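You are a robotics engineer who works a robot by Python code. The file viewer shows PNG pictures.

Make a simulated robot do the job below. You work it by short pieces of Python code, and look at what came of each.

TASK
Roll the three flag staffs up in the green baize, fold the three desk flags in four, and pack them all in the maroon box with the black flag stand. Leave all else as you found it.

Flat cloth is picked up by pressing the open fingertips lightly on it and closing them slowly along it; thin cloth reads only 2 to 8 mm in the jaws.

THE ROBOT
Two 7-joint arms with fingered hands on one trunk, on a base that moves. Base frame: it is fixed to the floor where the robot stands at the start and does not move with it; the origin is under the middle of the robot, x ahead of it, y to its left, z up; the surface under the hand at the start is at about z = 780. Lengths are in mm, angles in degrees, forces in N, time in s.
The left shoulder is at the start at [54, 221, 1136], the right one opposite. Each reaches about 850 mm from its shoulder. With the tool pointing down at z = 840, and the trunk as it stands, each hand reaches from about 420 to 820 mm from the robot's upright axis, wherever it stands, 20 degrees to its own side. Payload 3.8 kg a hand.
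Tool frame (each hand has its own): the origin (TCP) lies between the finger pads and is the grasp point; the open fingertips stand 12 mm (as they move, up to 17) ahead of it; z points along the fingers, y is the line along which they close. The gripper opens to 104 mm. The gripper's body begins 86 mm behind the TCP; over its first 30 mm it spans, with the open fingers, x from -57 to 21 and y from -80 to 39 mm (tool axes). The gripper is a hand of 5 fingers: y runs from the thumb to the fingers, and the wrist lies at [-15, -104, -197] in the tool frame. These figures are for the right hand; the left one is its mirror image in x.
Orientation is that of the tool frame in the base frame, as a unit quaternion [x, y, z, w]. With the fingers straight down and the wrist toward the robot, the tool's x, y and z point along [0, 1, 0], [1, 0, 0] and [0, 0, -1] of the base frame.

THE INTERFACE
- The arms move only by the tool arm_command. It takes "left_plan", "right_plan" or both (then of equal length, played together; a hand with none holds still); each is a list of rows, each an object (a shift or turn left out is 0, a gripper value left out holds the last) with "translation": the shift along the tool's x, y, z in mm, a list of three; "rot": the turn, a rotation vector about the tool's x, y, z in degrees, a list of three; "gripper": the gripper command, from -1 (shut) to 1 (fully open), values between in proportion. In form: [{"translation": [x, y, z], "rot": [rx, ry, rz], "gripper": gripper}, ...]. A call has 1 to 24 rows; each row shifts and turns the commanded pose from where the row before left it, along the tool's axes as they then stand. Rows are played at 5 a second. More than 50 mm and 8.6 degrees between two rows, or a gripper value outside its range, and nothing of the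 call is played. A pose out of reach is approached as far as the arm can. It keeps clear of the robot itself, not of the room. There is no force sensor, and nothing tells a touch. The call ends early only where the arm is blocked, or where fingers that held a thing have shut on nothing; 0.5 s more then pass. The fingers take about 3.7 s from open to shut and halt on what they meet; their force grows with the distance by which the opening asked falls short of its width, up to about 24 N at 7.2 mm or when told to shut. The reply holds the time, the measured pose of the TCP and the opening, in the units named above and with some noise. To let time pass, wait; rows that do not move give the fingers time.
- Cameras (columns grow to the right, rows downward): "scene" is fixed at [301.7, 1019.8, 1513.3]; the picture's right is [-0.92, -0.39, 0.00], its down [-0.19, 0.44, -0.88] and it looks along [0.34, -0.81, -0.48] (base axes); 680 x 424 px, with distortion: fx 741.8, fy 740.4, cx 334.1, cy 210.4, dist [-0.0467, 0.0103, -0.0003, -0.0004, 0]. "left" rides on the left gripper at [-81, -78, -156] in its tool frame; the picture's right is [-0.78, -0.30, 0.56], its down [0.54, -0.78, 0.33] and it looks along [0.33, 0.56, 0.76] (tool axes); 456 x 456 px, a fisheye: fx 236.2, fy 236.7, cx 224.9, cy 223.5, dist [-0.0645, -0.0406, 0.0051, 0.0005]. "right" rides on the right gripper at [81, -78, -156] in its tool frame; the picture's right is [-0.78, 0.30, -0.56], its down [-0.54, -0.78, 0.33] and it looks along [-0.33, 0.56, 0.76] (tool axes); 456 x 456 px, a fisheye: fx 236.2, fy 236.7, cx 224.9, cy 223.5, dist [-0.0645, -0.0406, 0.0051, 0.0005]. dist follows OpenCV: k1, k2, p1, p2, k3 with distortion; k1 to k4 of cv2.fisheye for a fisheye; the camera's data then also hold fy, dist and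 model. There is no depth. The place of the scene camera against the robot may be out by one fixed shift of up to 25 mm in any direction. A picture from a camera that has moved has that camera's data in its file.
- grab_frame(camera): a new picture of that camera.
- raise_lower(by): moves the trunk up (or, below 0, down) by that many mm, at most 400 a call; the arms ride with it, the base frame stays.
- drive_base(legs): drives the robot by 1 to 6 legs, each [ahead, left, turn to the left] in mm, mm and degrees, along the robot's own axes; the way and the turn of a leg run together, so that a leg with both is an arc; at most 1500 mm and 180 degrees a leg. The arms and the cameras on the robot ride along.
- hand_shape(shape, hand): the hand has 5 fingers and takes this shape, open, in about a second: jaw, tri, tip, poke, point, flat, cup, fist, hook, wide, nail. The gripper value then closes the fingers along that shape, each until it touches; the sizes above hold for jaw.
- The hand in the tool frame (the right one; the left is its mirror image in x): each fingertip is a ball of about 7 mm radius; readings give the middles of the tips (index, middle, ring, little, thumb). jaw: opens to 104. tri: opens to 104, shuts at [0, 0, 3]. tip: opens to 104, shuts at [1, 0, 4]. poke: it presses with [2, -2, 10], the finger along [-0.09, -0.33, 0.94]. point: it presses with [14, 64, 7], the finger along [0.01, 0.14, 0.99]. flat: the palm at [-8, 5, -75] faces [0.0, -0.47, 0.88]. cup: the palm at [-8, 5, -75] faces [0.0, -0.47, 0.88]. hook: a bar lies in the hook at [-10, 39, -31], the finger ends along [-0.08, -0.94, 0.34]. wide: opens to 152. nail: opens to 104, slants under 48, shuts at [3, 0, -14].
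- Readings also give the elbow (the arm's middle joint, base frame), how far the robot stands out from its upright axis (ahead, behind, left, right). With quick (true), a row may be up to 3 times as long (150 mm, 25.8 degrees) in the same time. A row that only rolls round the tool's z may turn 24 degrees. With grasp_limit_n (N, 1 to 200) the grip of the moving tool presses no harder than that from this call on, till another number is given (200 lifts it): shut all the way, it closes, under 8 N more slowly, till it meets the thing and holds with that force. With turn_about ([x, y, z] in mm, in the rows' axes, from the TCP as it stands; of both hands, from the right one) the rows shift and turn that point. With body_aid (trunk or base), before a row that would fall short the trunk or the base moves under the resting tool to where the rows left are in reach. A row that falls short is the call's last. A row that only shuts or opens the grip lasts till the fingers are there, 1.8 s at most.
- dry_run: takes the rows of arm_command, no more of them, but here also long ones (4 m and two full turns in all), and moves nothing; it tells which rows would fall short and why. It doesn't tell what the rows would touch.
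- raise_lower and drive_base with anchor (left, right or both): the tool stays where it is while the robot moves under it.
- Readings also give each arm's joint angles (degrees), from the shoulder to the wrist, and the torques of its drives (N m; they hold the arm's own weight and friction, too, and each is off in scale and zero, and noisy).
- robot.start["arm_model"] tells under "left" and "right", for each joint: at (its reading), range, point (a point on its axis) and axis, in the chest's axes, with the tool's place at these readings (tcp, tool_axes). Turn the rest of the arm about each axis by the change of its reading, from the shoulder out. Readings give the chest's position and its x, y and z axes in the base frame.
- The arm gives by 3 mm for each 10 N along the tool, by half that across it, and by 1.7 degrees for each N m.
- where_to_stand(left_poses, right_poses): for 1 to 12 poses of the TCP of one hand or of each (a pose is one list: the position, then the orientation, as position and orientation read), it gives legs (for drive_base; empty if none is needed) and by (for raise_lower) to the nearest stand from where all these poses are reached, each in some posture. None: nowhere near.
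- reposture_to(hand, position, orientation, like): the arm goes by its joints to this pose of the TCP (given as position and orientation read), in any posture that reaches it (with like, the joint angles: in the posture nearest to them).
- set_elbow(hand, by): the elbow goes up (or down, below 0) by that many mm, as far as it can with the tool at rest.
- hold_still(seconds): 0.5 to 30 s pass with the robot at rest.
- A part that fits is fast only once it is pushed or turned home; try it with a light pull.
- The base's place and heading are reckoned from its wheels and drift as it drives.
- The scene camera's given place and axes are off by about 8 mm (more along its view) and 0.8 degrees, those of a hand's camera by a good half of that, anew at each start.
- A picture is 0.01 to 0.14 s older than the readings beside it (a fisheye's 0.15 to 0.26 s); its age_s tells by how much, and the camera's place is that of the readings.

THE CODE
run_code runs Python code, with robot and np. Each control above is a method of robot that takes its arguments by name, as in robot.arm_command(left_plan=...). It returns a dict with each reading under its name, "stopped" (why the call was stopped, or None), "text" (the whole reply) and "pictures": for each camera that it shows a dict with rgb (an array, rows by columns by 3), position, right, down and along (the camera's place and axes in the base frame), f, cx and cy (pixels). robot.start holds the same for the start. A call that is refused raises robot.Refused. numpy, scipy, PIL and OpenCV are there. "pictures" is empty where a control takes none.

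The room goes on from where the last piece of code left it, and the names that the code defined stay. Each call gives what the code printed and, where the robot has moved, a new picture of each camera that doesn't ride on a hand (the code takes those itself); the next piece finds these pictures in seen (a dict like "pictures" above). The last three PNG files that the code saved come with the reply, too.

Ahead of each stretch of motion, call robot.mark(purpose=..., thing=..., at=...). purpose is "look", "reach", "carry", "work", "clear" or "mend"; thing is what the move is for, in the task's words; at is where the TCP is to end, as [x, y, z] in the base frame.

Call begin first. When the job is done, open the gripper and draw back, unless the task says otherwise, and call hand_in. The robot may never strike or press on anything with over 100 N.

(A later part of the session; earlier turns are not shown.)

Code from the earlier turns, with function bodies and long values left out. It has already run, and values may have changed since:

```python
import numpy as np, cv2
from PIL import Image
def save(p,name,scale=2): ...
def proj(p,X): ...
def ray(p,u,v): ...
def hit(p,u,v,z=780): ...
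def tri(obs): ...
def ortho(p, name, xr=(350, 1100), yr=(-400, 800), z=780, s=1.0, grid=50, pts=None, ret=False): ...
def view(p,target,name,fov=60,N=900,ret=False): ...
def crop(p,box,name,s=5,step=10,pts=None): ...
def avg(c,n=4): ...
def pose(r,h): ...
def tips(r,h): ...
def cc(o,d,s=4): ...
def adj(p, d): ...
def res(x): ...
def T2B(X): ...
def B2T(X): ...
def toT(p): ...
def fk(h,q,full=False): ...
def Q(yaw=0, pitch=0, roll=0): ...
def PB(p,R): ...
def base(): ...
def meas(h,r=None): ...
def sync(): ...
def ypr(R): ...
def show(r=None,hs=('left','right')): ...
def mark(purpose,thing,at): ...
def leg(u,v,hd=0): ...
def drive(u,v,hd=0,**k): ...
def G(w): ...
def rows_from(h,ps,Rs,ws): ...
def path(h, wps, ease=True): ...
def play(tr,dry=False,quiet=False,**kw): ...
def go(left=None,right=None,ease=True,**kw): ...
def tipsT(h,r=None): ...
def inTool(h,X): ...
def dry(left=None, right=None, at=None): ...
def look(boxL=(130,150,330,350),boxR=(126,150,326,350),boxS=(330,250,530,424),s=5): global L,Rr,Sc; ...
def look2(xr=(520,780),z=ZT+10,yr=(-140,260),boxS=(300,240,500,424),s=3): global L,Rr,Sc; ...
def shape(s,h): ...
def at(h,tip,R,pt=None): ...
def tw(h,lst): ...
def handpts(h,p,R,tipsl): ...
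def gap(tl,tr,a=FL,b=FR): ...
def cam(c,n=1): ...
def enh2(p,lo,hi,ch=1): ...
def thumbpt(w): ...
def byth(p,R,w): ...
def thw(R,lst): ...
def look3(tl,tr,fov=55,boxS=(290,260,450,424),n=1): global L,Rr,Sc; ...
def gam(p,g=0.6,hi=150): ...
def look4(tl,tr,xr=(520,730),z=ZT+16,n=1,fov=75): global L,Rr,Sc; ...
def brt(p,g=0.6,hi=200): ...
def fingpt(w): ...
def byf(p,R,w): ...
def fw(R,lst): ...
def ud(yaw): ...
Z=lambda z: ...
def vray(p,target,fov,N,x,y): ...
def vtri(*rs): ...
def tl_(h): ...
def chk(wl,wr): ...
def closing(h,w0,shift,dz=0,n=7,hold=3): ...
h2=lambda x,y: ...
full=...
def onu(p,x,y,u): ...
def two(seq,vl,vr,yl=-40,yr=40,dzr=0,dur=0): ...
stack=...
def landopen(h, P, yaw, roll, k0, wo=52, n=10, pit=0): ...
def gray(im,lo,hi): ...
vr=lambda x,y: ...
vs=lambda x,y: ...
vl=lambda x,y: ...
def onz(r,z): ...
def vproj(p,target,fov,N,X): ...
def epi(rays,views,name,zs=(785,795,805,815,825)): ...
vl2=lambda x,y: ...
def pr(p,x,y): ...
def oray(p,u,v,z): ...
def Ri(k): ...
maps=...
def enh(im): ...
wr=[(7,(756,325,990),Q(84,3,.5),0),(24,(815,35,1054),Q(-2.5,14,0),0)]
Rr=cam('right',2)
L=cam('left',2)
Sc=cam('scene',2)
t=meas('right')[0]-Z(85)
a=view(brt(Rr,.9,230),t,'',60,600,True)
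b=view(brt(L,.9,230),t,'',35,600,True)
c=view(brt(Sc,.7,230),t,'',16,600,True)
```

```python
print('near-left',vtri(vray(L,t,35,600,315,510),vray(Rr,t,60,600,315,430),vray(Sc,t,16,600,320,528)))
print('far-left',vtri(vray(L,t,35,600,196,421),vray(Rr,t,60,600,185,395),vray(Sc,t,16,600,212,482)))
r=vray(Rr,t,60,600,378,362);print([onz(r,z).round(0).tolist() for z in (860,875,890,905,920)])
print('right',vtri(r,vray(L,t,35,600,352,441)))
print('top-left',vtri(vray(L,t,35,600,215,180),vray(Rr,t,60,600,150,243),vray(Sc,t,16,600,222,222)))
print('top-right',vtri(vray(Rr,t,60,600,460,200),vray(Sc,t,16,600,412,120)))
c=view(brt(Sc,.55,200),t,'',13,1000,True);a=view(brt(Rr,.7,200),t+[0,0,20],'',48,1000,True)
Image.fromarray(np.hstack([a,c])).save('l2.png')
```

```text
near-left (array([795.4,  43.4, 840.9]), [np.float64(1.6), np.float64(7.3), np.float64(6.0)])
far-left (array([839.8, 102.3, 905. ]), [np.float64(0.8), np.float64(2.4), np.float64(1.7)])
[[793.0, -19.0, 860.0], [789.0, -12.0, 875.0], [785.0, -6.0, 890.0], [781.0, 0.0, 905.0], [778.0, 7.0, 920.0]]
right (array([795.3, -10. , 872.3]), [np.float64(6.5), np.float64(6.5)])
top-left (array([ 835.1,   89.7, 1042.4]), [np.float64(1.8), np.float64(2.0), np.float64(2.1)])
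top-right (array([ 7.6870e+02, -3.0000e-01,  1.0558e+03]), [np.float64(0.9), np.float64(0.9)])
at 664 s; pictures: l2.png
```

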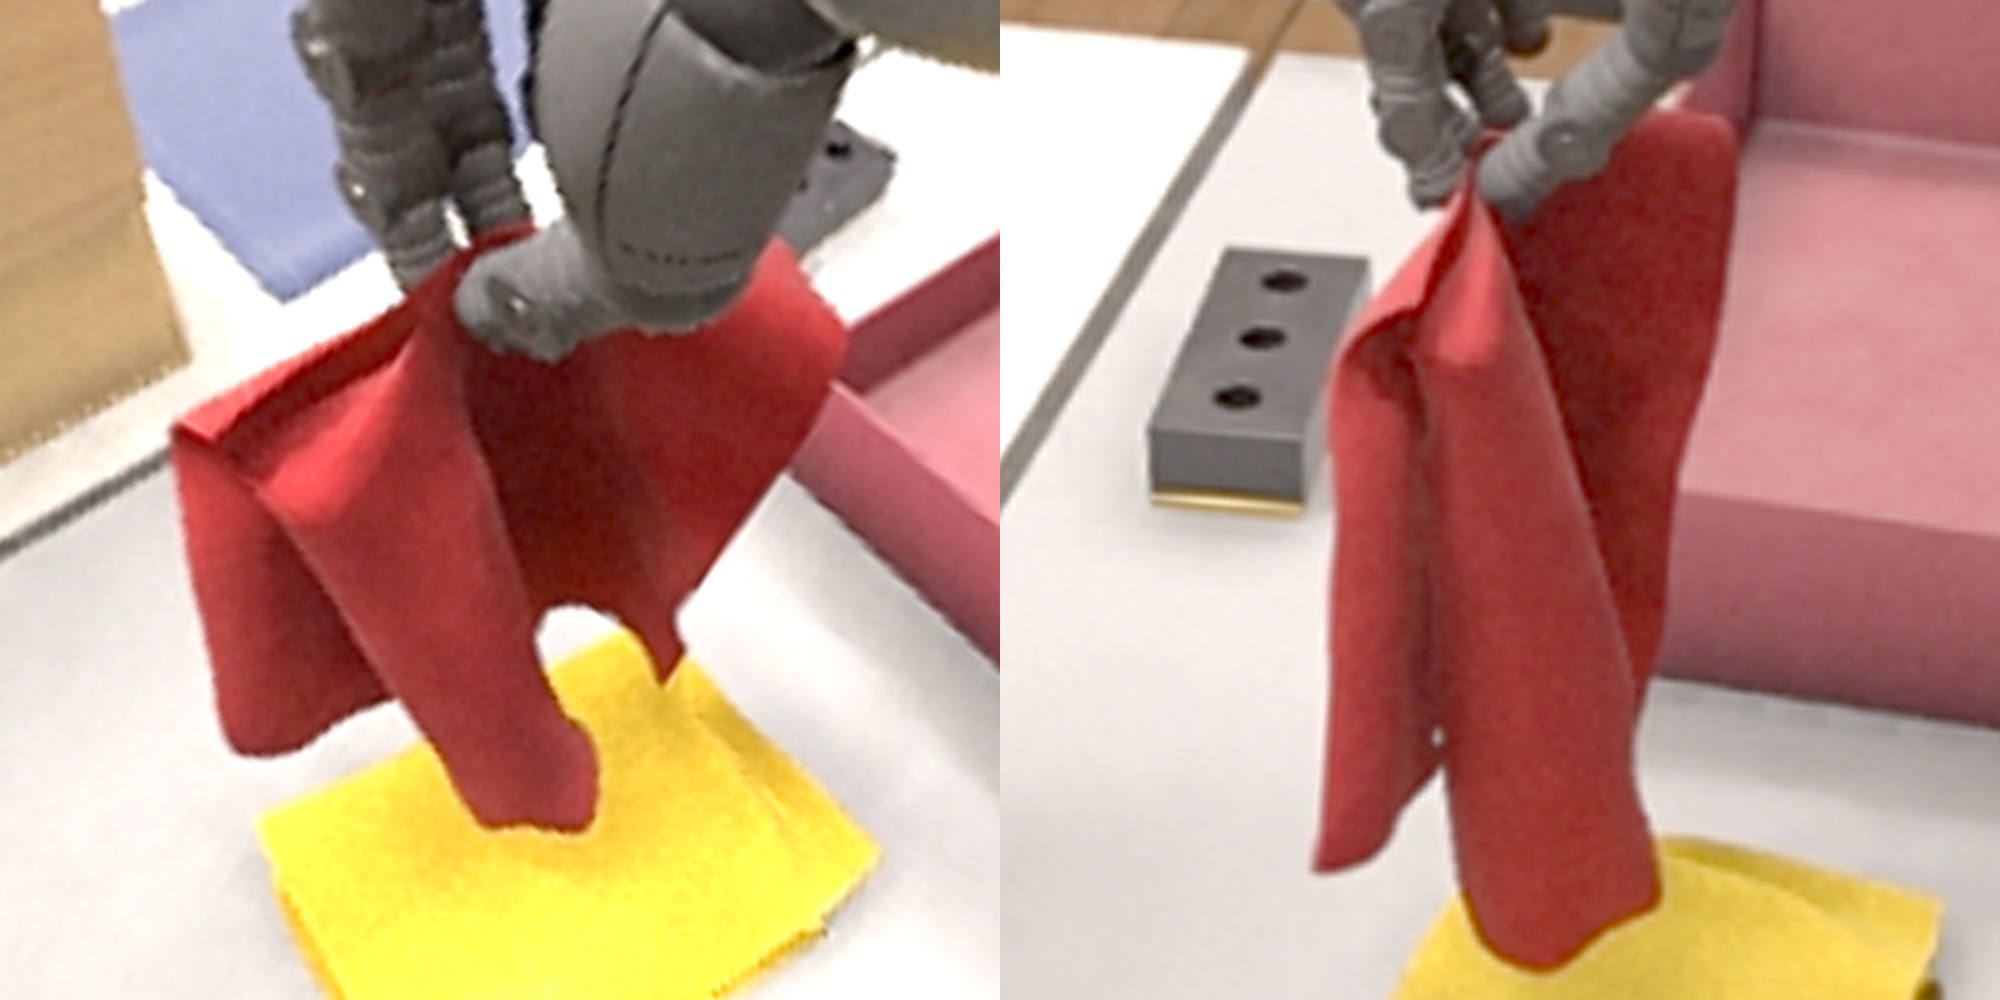

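```python
wr=[(13,(792,95,1030),Q(96,2,0),0),(16,(788,125,992),Q(99,0,0),0),(21,(777,187,940),Q(100,-3,0),0),(24,(771,222,918),Q(100,-5,0),0),(29,(761,280,902),Q(100,-8,0),0),(36,(748,357,818),Q(100,-16,0),0)]
if chk(None,wr):
    mark('mend','red desk flag (lay the skewed fold down)',wr[-1][1])
    go(right=wr)
    Rr=cam('right',2);L=cam('left',2)
    full(L,'a.png');full(Rr,'b.png');stack(['a.png','b.png'],'f.png',1)
    maps((620,900),(40,580),789)
```

```text
min gap 141.0 reach True
Traceback (most recent call last):
  File "code242", line 4, in <module>
    go(right=wr)
    ~~^^^^^^^^^^
  File "code9", line 43, in go
    return play({h:path(h,w,ease) for h,w in (('left',left),('right',right)) if w},**kw)
  File "code9", line 34, in play
    r=robot.arm_command(**pl,**kw);ST['r']=r
Refused: row 5 steps farther than a row can; nothing moved
at 664 s; pictures: scene
```

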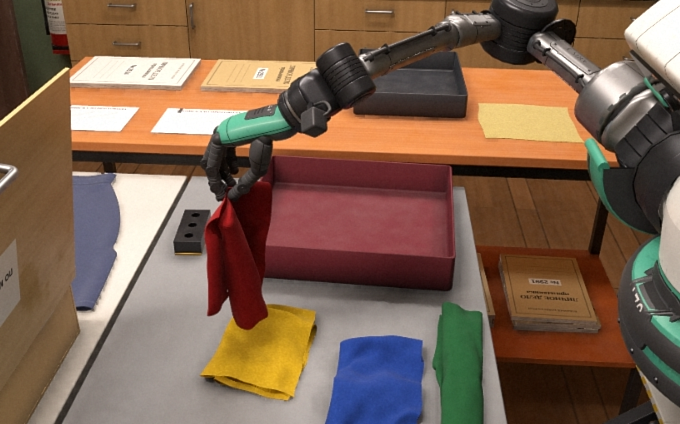

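```python
wr=[(16,(792,95,1030),Q(94,2,0),0),(19,(788,125,992),Q(99,0,0),0),(24,(777,187,940),Q(100,-3,0),0),(27,(771,222,918),Q(100,-5,0),0),(32,(761,280,902),Q(100,-8,0),0),(39,(748,357,818),Q(100,-16,0),0)]
if chk(None,wr):
    mark('mend','red desk flag (lay the skewed fold down)',wr[-1][1])
    go(right=wr)
    Rr=cam('right',2);L=cam('left',2)
    full(L,'a.png');full(Rr,'b.png');stack(['a.png','b.png'],'f.png',1)
    maps((620,900),(40,580),789)
```

```text
min gap 141.0 reach True
t 672.3 stopped None base [2.097e+02 2.449e+02 1.000e-01] chest [ 224.  245. 1144.] bow 8.2
right [748.  357.4 819.8] [ 99.9 -16.2  -0.2] err [0.  0.4 1.8] w 7.5 q [95, -5, -105, 47, 114, -63, -54] elb [ 552.   80. 1111.]
   tips [[6.2, 12.8, 3.7], [-10.5, 11.0, 3.0], [-27.4, 7.4, 0.1], [-42.5, 9.2, -12.3], [0.8, -3.2, 0.0]] tq [17.27, 0.26, 5.71, -1.65, 0.4, 0.39, -0.05]
at 673 s; pictures: scene, f.png, s.png
```

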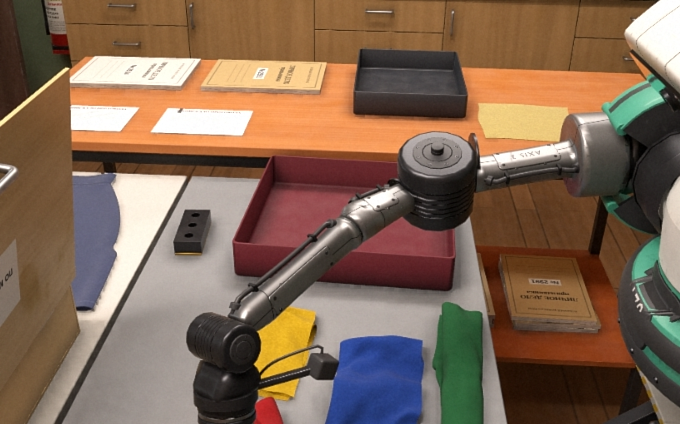

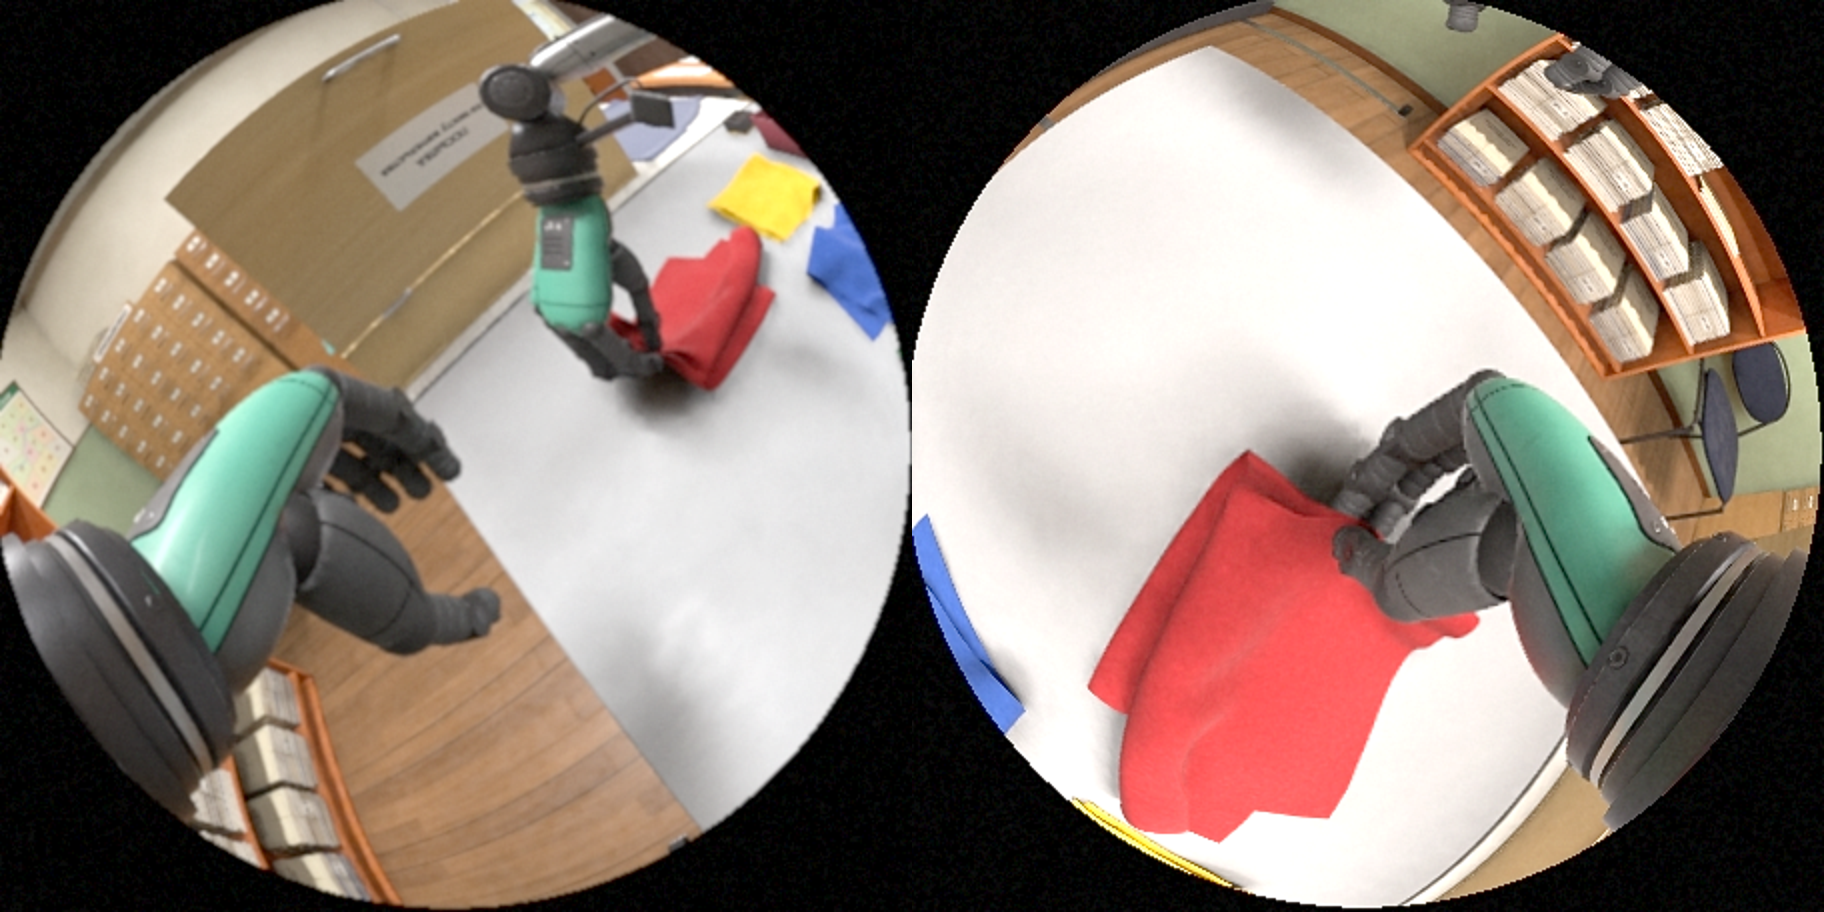

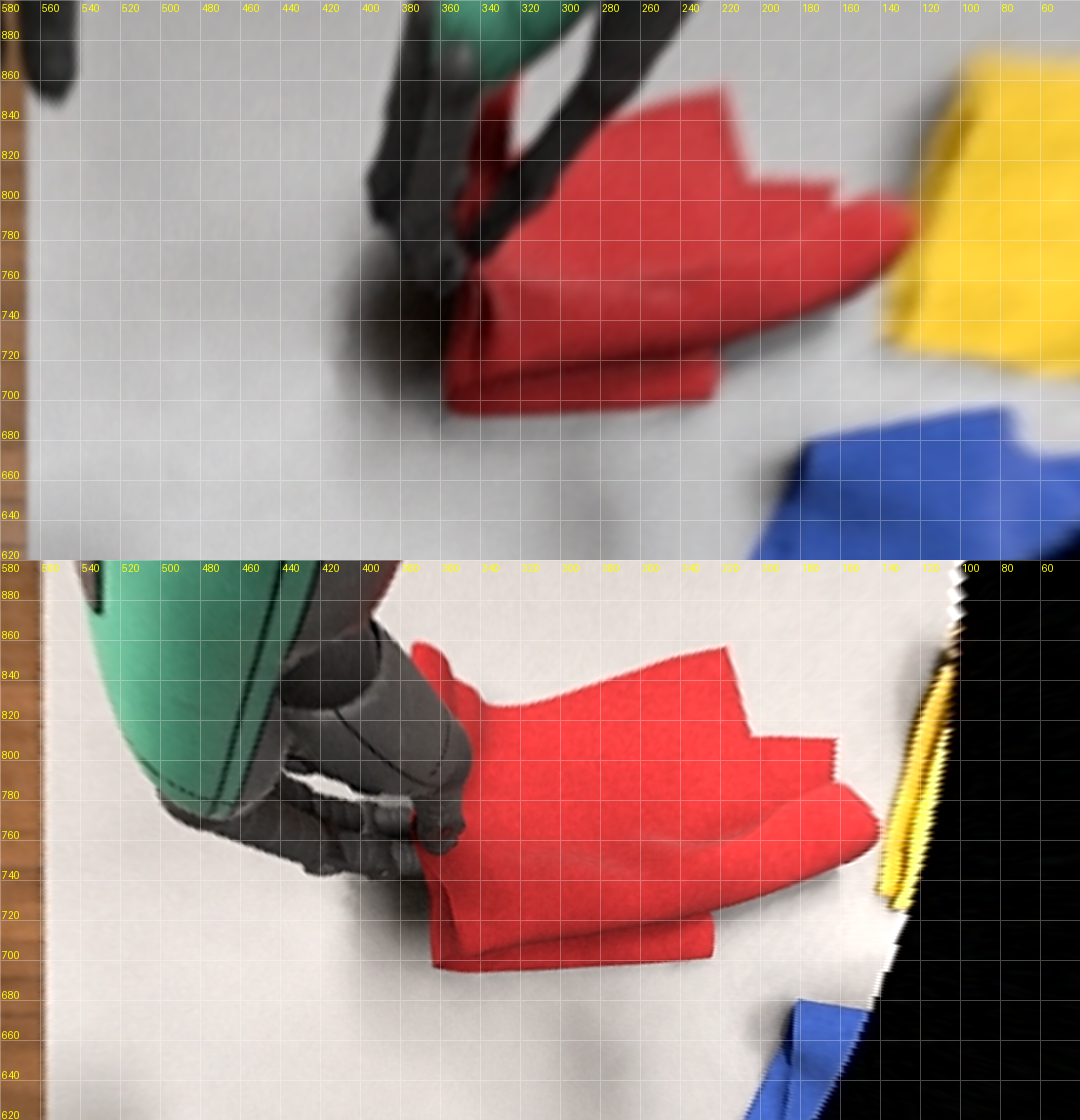

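```python
wr=[(6,(746,368,826),Q(100,-16,0),40),(13,(770,335,905),Q(92,-8,0),50)]
if chk(None,wr):
    mark('mend','red desk flag (let go of the skewed fold)',wr[-1][1])
    go(right=wr)
    Rr=cam('right',3);L=cam('left',3);Sc=cam('scene',3)
    t=np.array([775,255,790])
    a=view(brt(Rr,.9,255),t,'',62,900,True);b=view(brt(L,.9,230),t,'',32,900,True)
    Image.fromarray(np.vstack([np.hstack([b,a]),np.repeat(np.hstack([enh(b),enh(a)])[...,None],3,2)])).resize((1600,1600)).save('l.png')
    maps((620,900),(40,580),789)
```

```text
min gap 130.0 reach True
t 675.8 stopped None base [2.097e+02 2.449e+02 1.000e-01] chest [ 224.  245. 1145.] bow 8.1
right [769.8 335.6 906.5] [92.  -8.   0.1] err [-0.2  0.6  1.5] w 49.3 q [95, 6, -88, 56, 106, -68, -45] elb [ 557.   25. 1122.]
   tips [[6.0, 31.1, 4.0], [-10.5, 31.6, 3.9], [-27.9, 31.6, 0.3], [-44.0, 33.5, -12.1], [0.1, -31.8, 3.0]] tq [17.32, -0.29, 7.11, -0.52, 0.53, 0.39, -0.07]
at 676 s; pictures: scene, l.png, s.png
```

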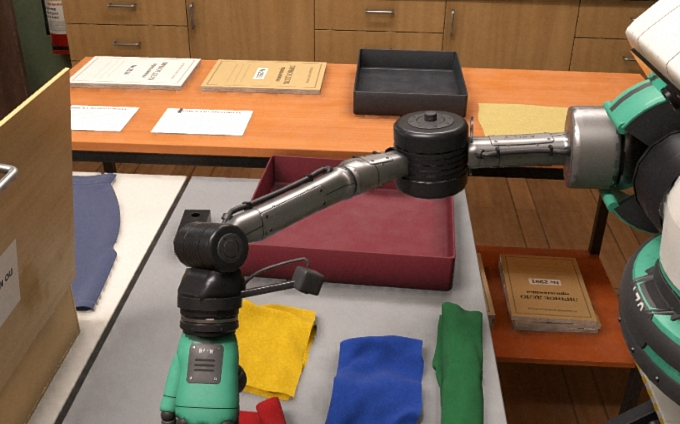

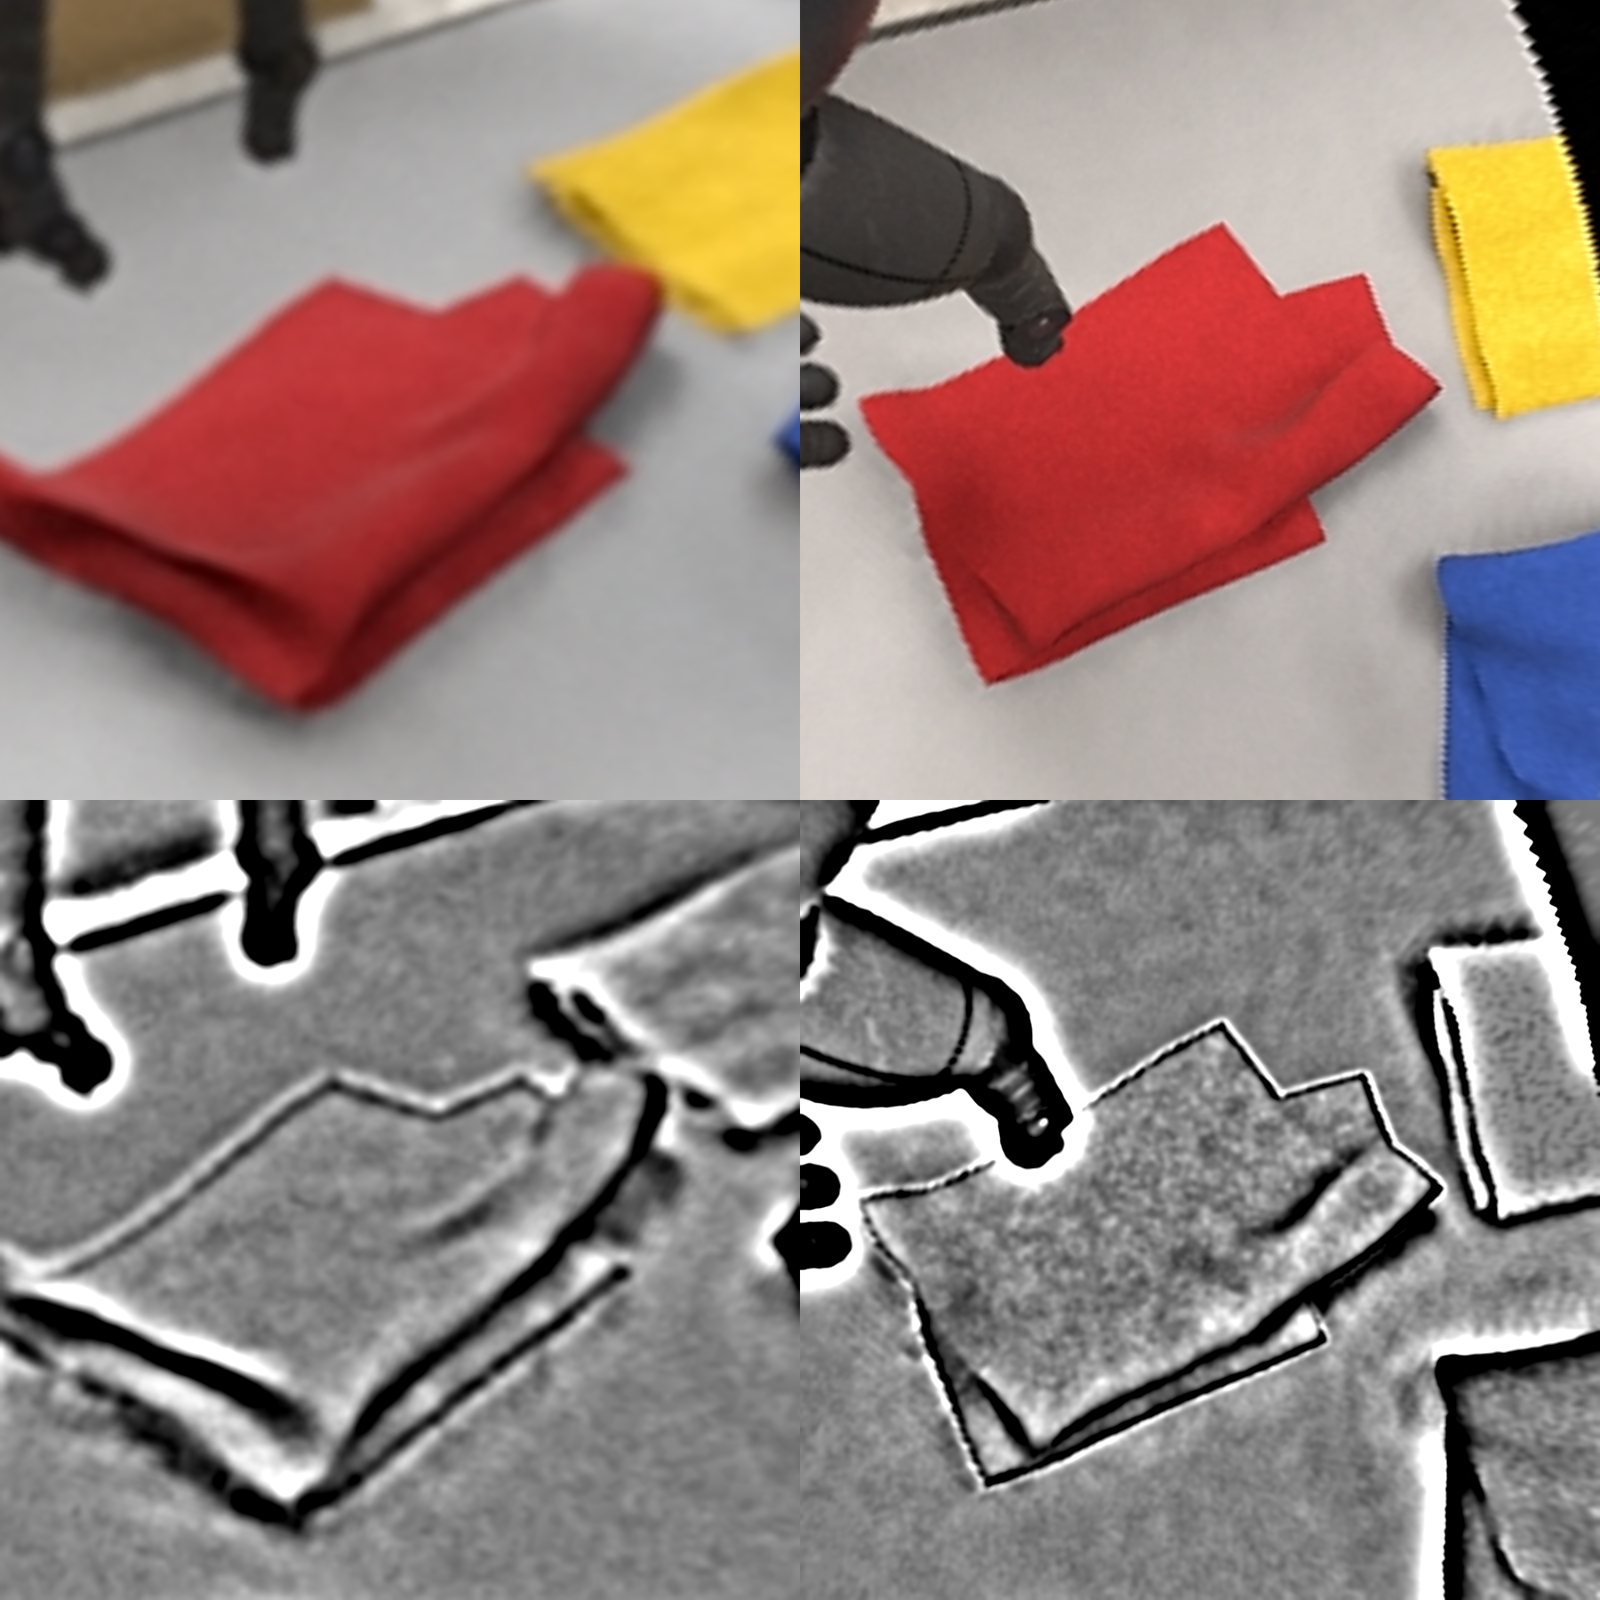

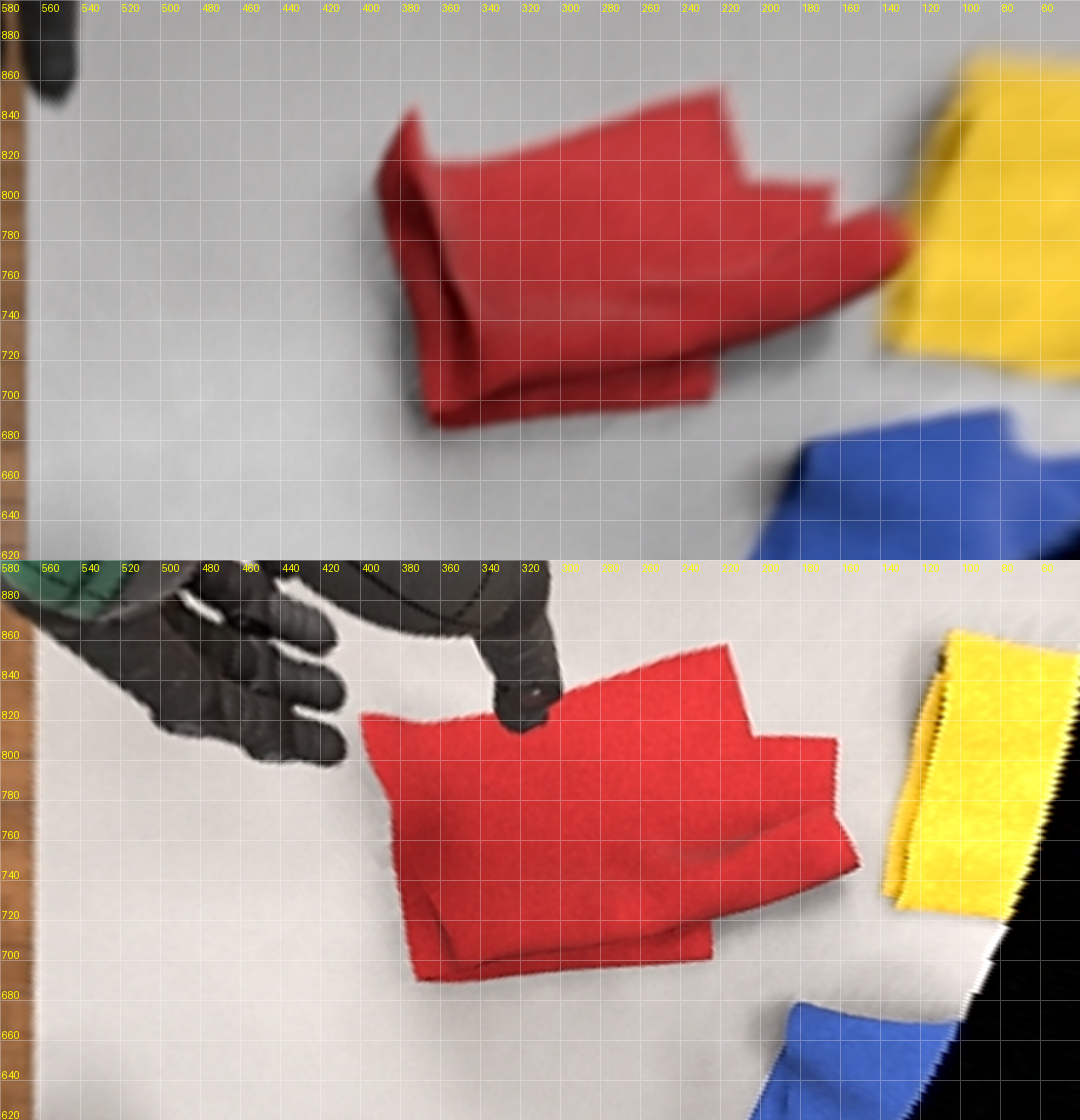

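```python
k=900/800
ra=vray(L,t,32,900,615*k,266*k)
for x,y in [(1393,343),(1415,362),(1441,387)]:
    print(vtri(ra,vray(Rr,t,62,900,(x-800)*k,y*k)))
print(vtri(vray(L,t,32,900,663*k,290*k),vray(Rr,t,62,900,641*k,387*k)))
tt=np.array([760,180,800])
c=view(brt(Sc,.7,220),tt,'',8,700,True);a=view(brt(Rr,.8,255),tt,'',28,700,True);b=view(brt(L,.8,230),tt,'',16,700,True)
Image.fromarray(np.hstack([b,a,c])).save('l2.png')
print(L['position'],Rr['position'])
```

```text
(array([762.9, 170. , 814.7]), [np.float64(4.4), np.float64(4.4)])
(array([755.7, 169.9, 817.7]), [np.float64(1.3), np.float64(1.3)])
(array([745.6, 172.4, 824.1]), [np.float64(7.8), np.float64(7.8)])
(array([743.3, 159.5, 809.3]), [np.float64(0.0), np.float64(0.0)])
[ 488.01403221  507.7640228  1061.30492265] [ 692.44882001  282.00732197 1072.8753067 ]
at 676 s; pictures: none, as the robot has not moved
```

```python
Image.fromarray(np.hstack([b,a,c])).resize((1800,600)).save('l2.png')
```

```text
at 676 s; pictures: l2.png
```

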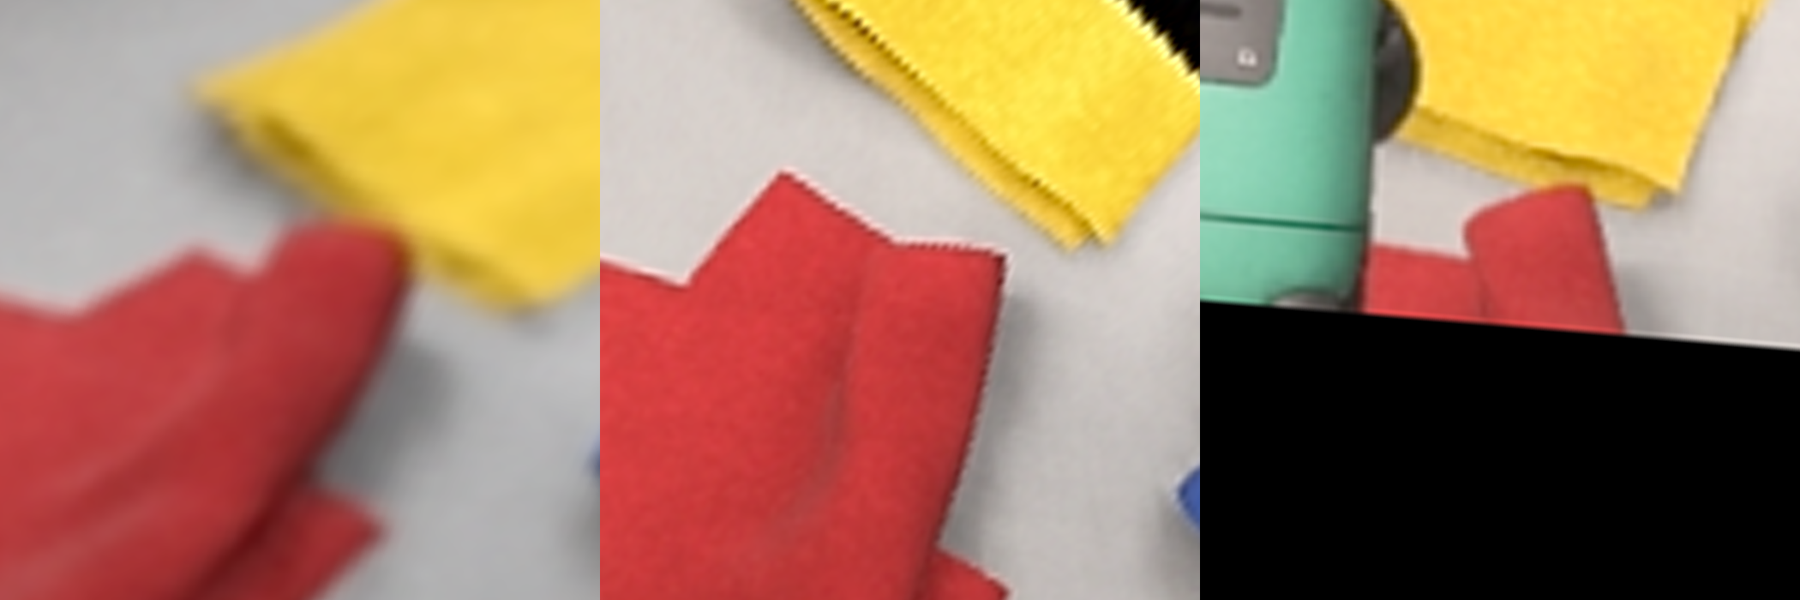

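```python
RL=Q(14,1,-1.5)
wl=[(7,(690,400,915),Q(-4,10,0),50),(14,(748,205,862),Q(12,3,-1.5),50),(19,(751,188,803),RL,50),(29,(751,188,803),RL,8),(32,(751,188,804),RL,0)]
wr=[(7,(735,120,945),Q(55,8,0),50),(14,(700,-60,950),Q(25,16,0),50)]
if chk(wl,wr):
    mark('mend','red desk flag (open the skewed fold)',wl[-1][1])
    go(left=wl,right=wr)
    Rr=cam('right',2);L=cam('left',2)
    tt=meas('left')[0]
    a=view(brt(Rr,.9,255),tt+[0,50,0],'',40,700,True);b=view(brt(L,.9,230),tt,'',60,700,True)
    Image.fromarray(np.hstack([b,a])).save('l.png')
```

```text
min gap 102.0 reach True
t 683.9 stopped None base [2.097e+02 2.449e+02 1.000e-01] chest [ 224.  245. 1144.] bow 8.2
left [751.3 187.6 803.6] [13.9  1.1 -1.2] err [ 0.3 -0.4 -0.4] w 9.2 q [52, 4, -60, 86, 3, -92, 71] elb [475. 459. 937.]
   tips [[-6.9, 10.8, 3.0], [10.7, 10.4, 2.0], [28.7, 7.5, 0.3], [43.0, 10.3, -11.9], [-0.7, -1.2, -0.4]] tq [13.1, -4.65, 5.01, 5.45, -0.67, 0.19, -0.2]
right [699.5 -59.4 952.2] [25.  16.1 -0. ] err [-0.5  0.6  2.2] w 49.3 q [91, 96, -87, 124, 82, -33, 7] elb [ 264. -269. 1140.]
   tips [[6.0, 31.1, 4.0], [-10.5, 31.6, 3.9], [-27.9, 31.6, 0.3], [-44.0, 33.5, -12.1], [0.1, -31.8, 3.0]] tq [6.37, 1.8, 7.98, -0.72, 0.0, 1.0, -0.1]
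at 684 s; pictures: scene, l.png
```

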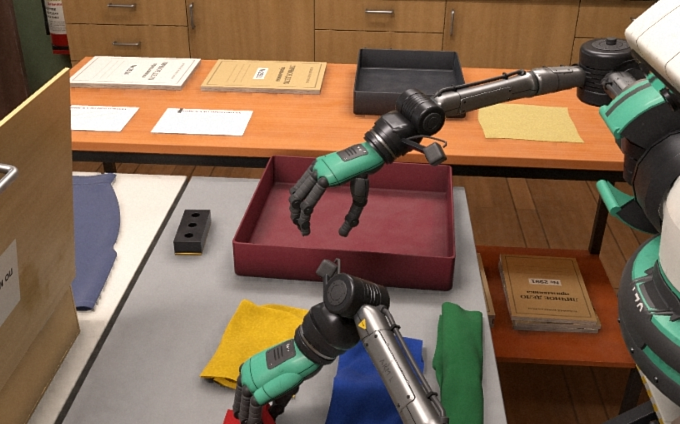

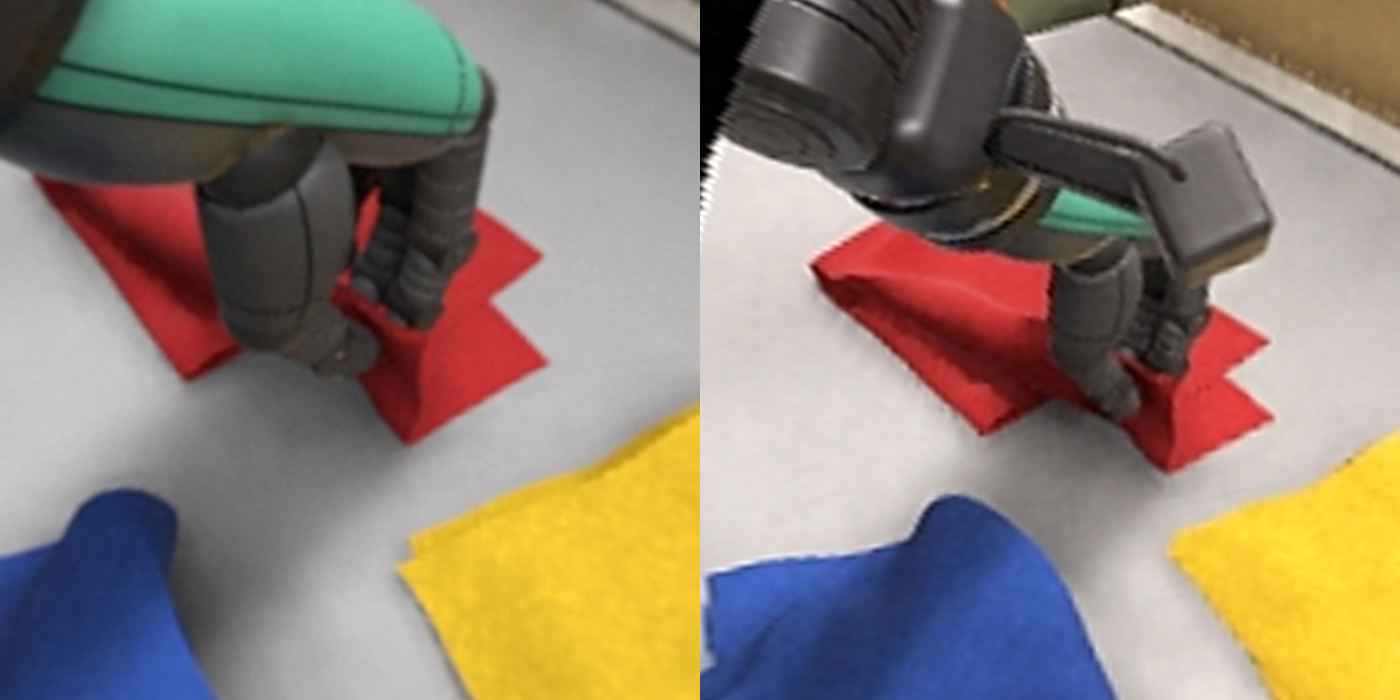

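```python
wl=[(4,(752,208,872),Q(12,3,-3),0),(8,(755,280,945),Q(5,5,-10),0),(12,(765,375,962),Q(-4,7,-19),0),(16,(772,465,925),Q(-12,9,-27),0),(20,(735,535,868),Q(-19,12,-33),0),(24,(684,566,826),Q(-24,16,-36),0)]
wr=[(10,(700,-50,950),Q(25,16,0),50),(24,(700,150,935),Q(20,16,0),50)]
if chk(wl,wr):
    mark('mend','red desk flag (open the skewed fold)',wl[-1][1])
    go(left=wl,right=wr)
    Rr=cam('right',2);L=cam('left',2)
    full(L,'a.png');full(Rr,'b.png');stack(['a.png','b.png'],'f.png',1)
    maps((620,900),(100,640),789)
```

```text
min gap 106.0 reach True
t 690.1 stopped None base [2.097e+02 2.449e+02 1.000e-01] chest [ 224.  245. 1143.] bow 8.2
left [683.9 565.5 825.5] [-23.9  16.1 -36.2] err [-0.1 -0.5 -0.5] w 4.8 q [7, 44, 11, 90, 102, -70, -33] elb [284. 673. 930.]
   tips [[-6.9, 9.5, 4.2], [11.7, 8.7, 3.3], [28.2, 5.2, 1.6], [42.3, 8.0, -12.1], [-0.2, 0.2, 0.7]] tq [7.9, 11.26, 5.75, 5.04, 0.81, 0.12, -0.21]
right [699.4 150.9 936.4] [19.8 15.8  0.3] err [-0.6  0.9  1.4] w 49.3 q [90, 62, -89, 133, 36, -59, 66] elb [ 428. -218. 1114.]
   tips [[6.0, 31.1, 4.0], [-10.5, 31.6, 3.9], [-27.9, 31.6, 0.3], [-44.0, 33.5, -12.1], [0.1, -31.8, 3.0]] tq [10.95, 0.56, 8.04, 0.34, -0.65, 0.38, -0.07]
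at 690 s; pictures: scene, f.png, s.png
```

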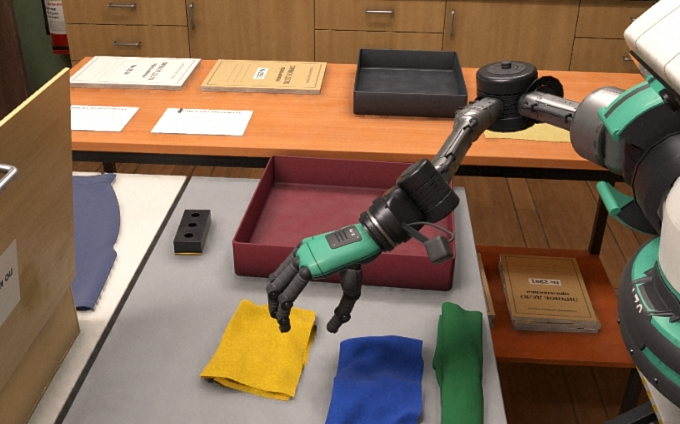

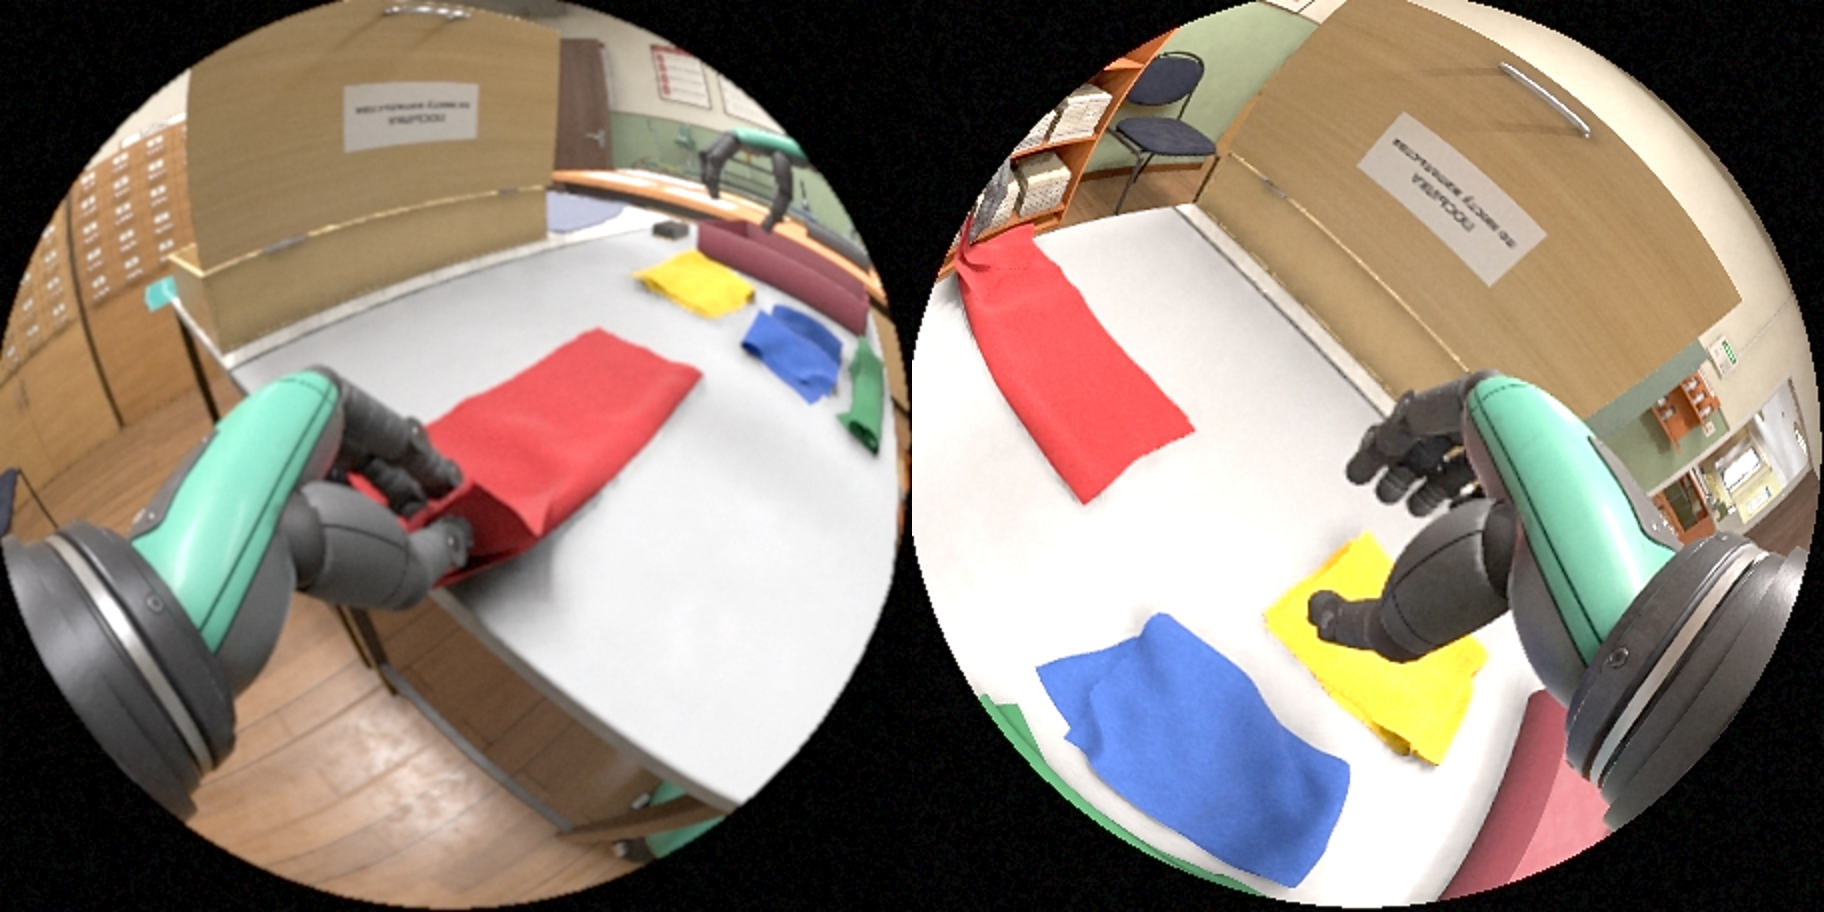

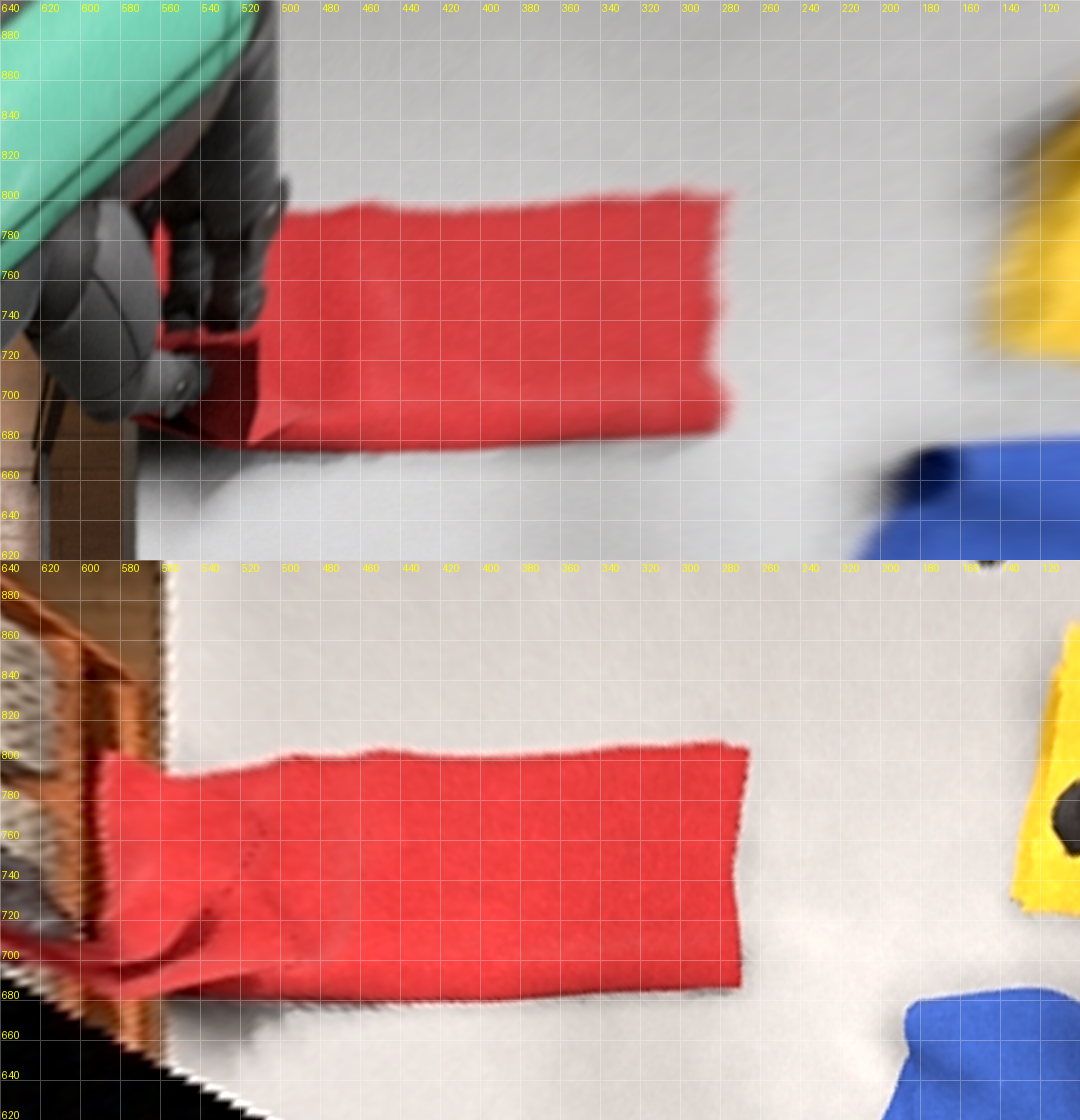

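```python
Rr=cam('right',3);L=cam('left',3)
tt=np.array([735,545,795])
a=view(brt(Rr,1.1,255),tt,'',26,900,True);b=view(brt(L,.9,230),tt,'',60,900,True)
Image.fromarray(np.vstack([np.hstack([b,a]),np.repeat(np.hstack([enh(b),enh(a)])[...,None],3,2)])).resize((1600,1600)).save('l.png')
tb=np.array([620,110,795])
a=view(brt(Rr,.9,255),tb,'',60,900,True);b=view(brt(L,.8,230),tb,'',26,900,True)
Image.fromarray(np.hstack([b,a])).save('l2.png')
print(L['position'],Rr['position'])
```

```text
[582.42930154 642.36694742 972.84549221] [ 565.29942689  187.04371842 1068.16110754]
at 690 s; pictures: l.png, l2.png
```

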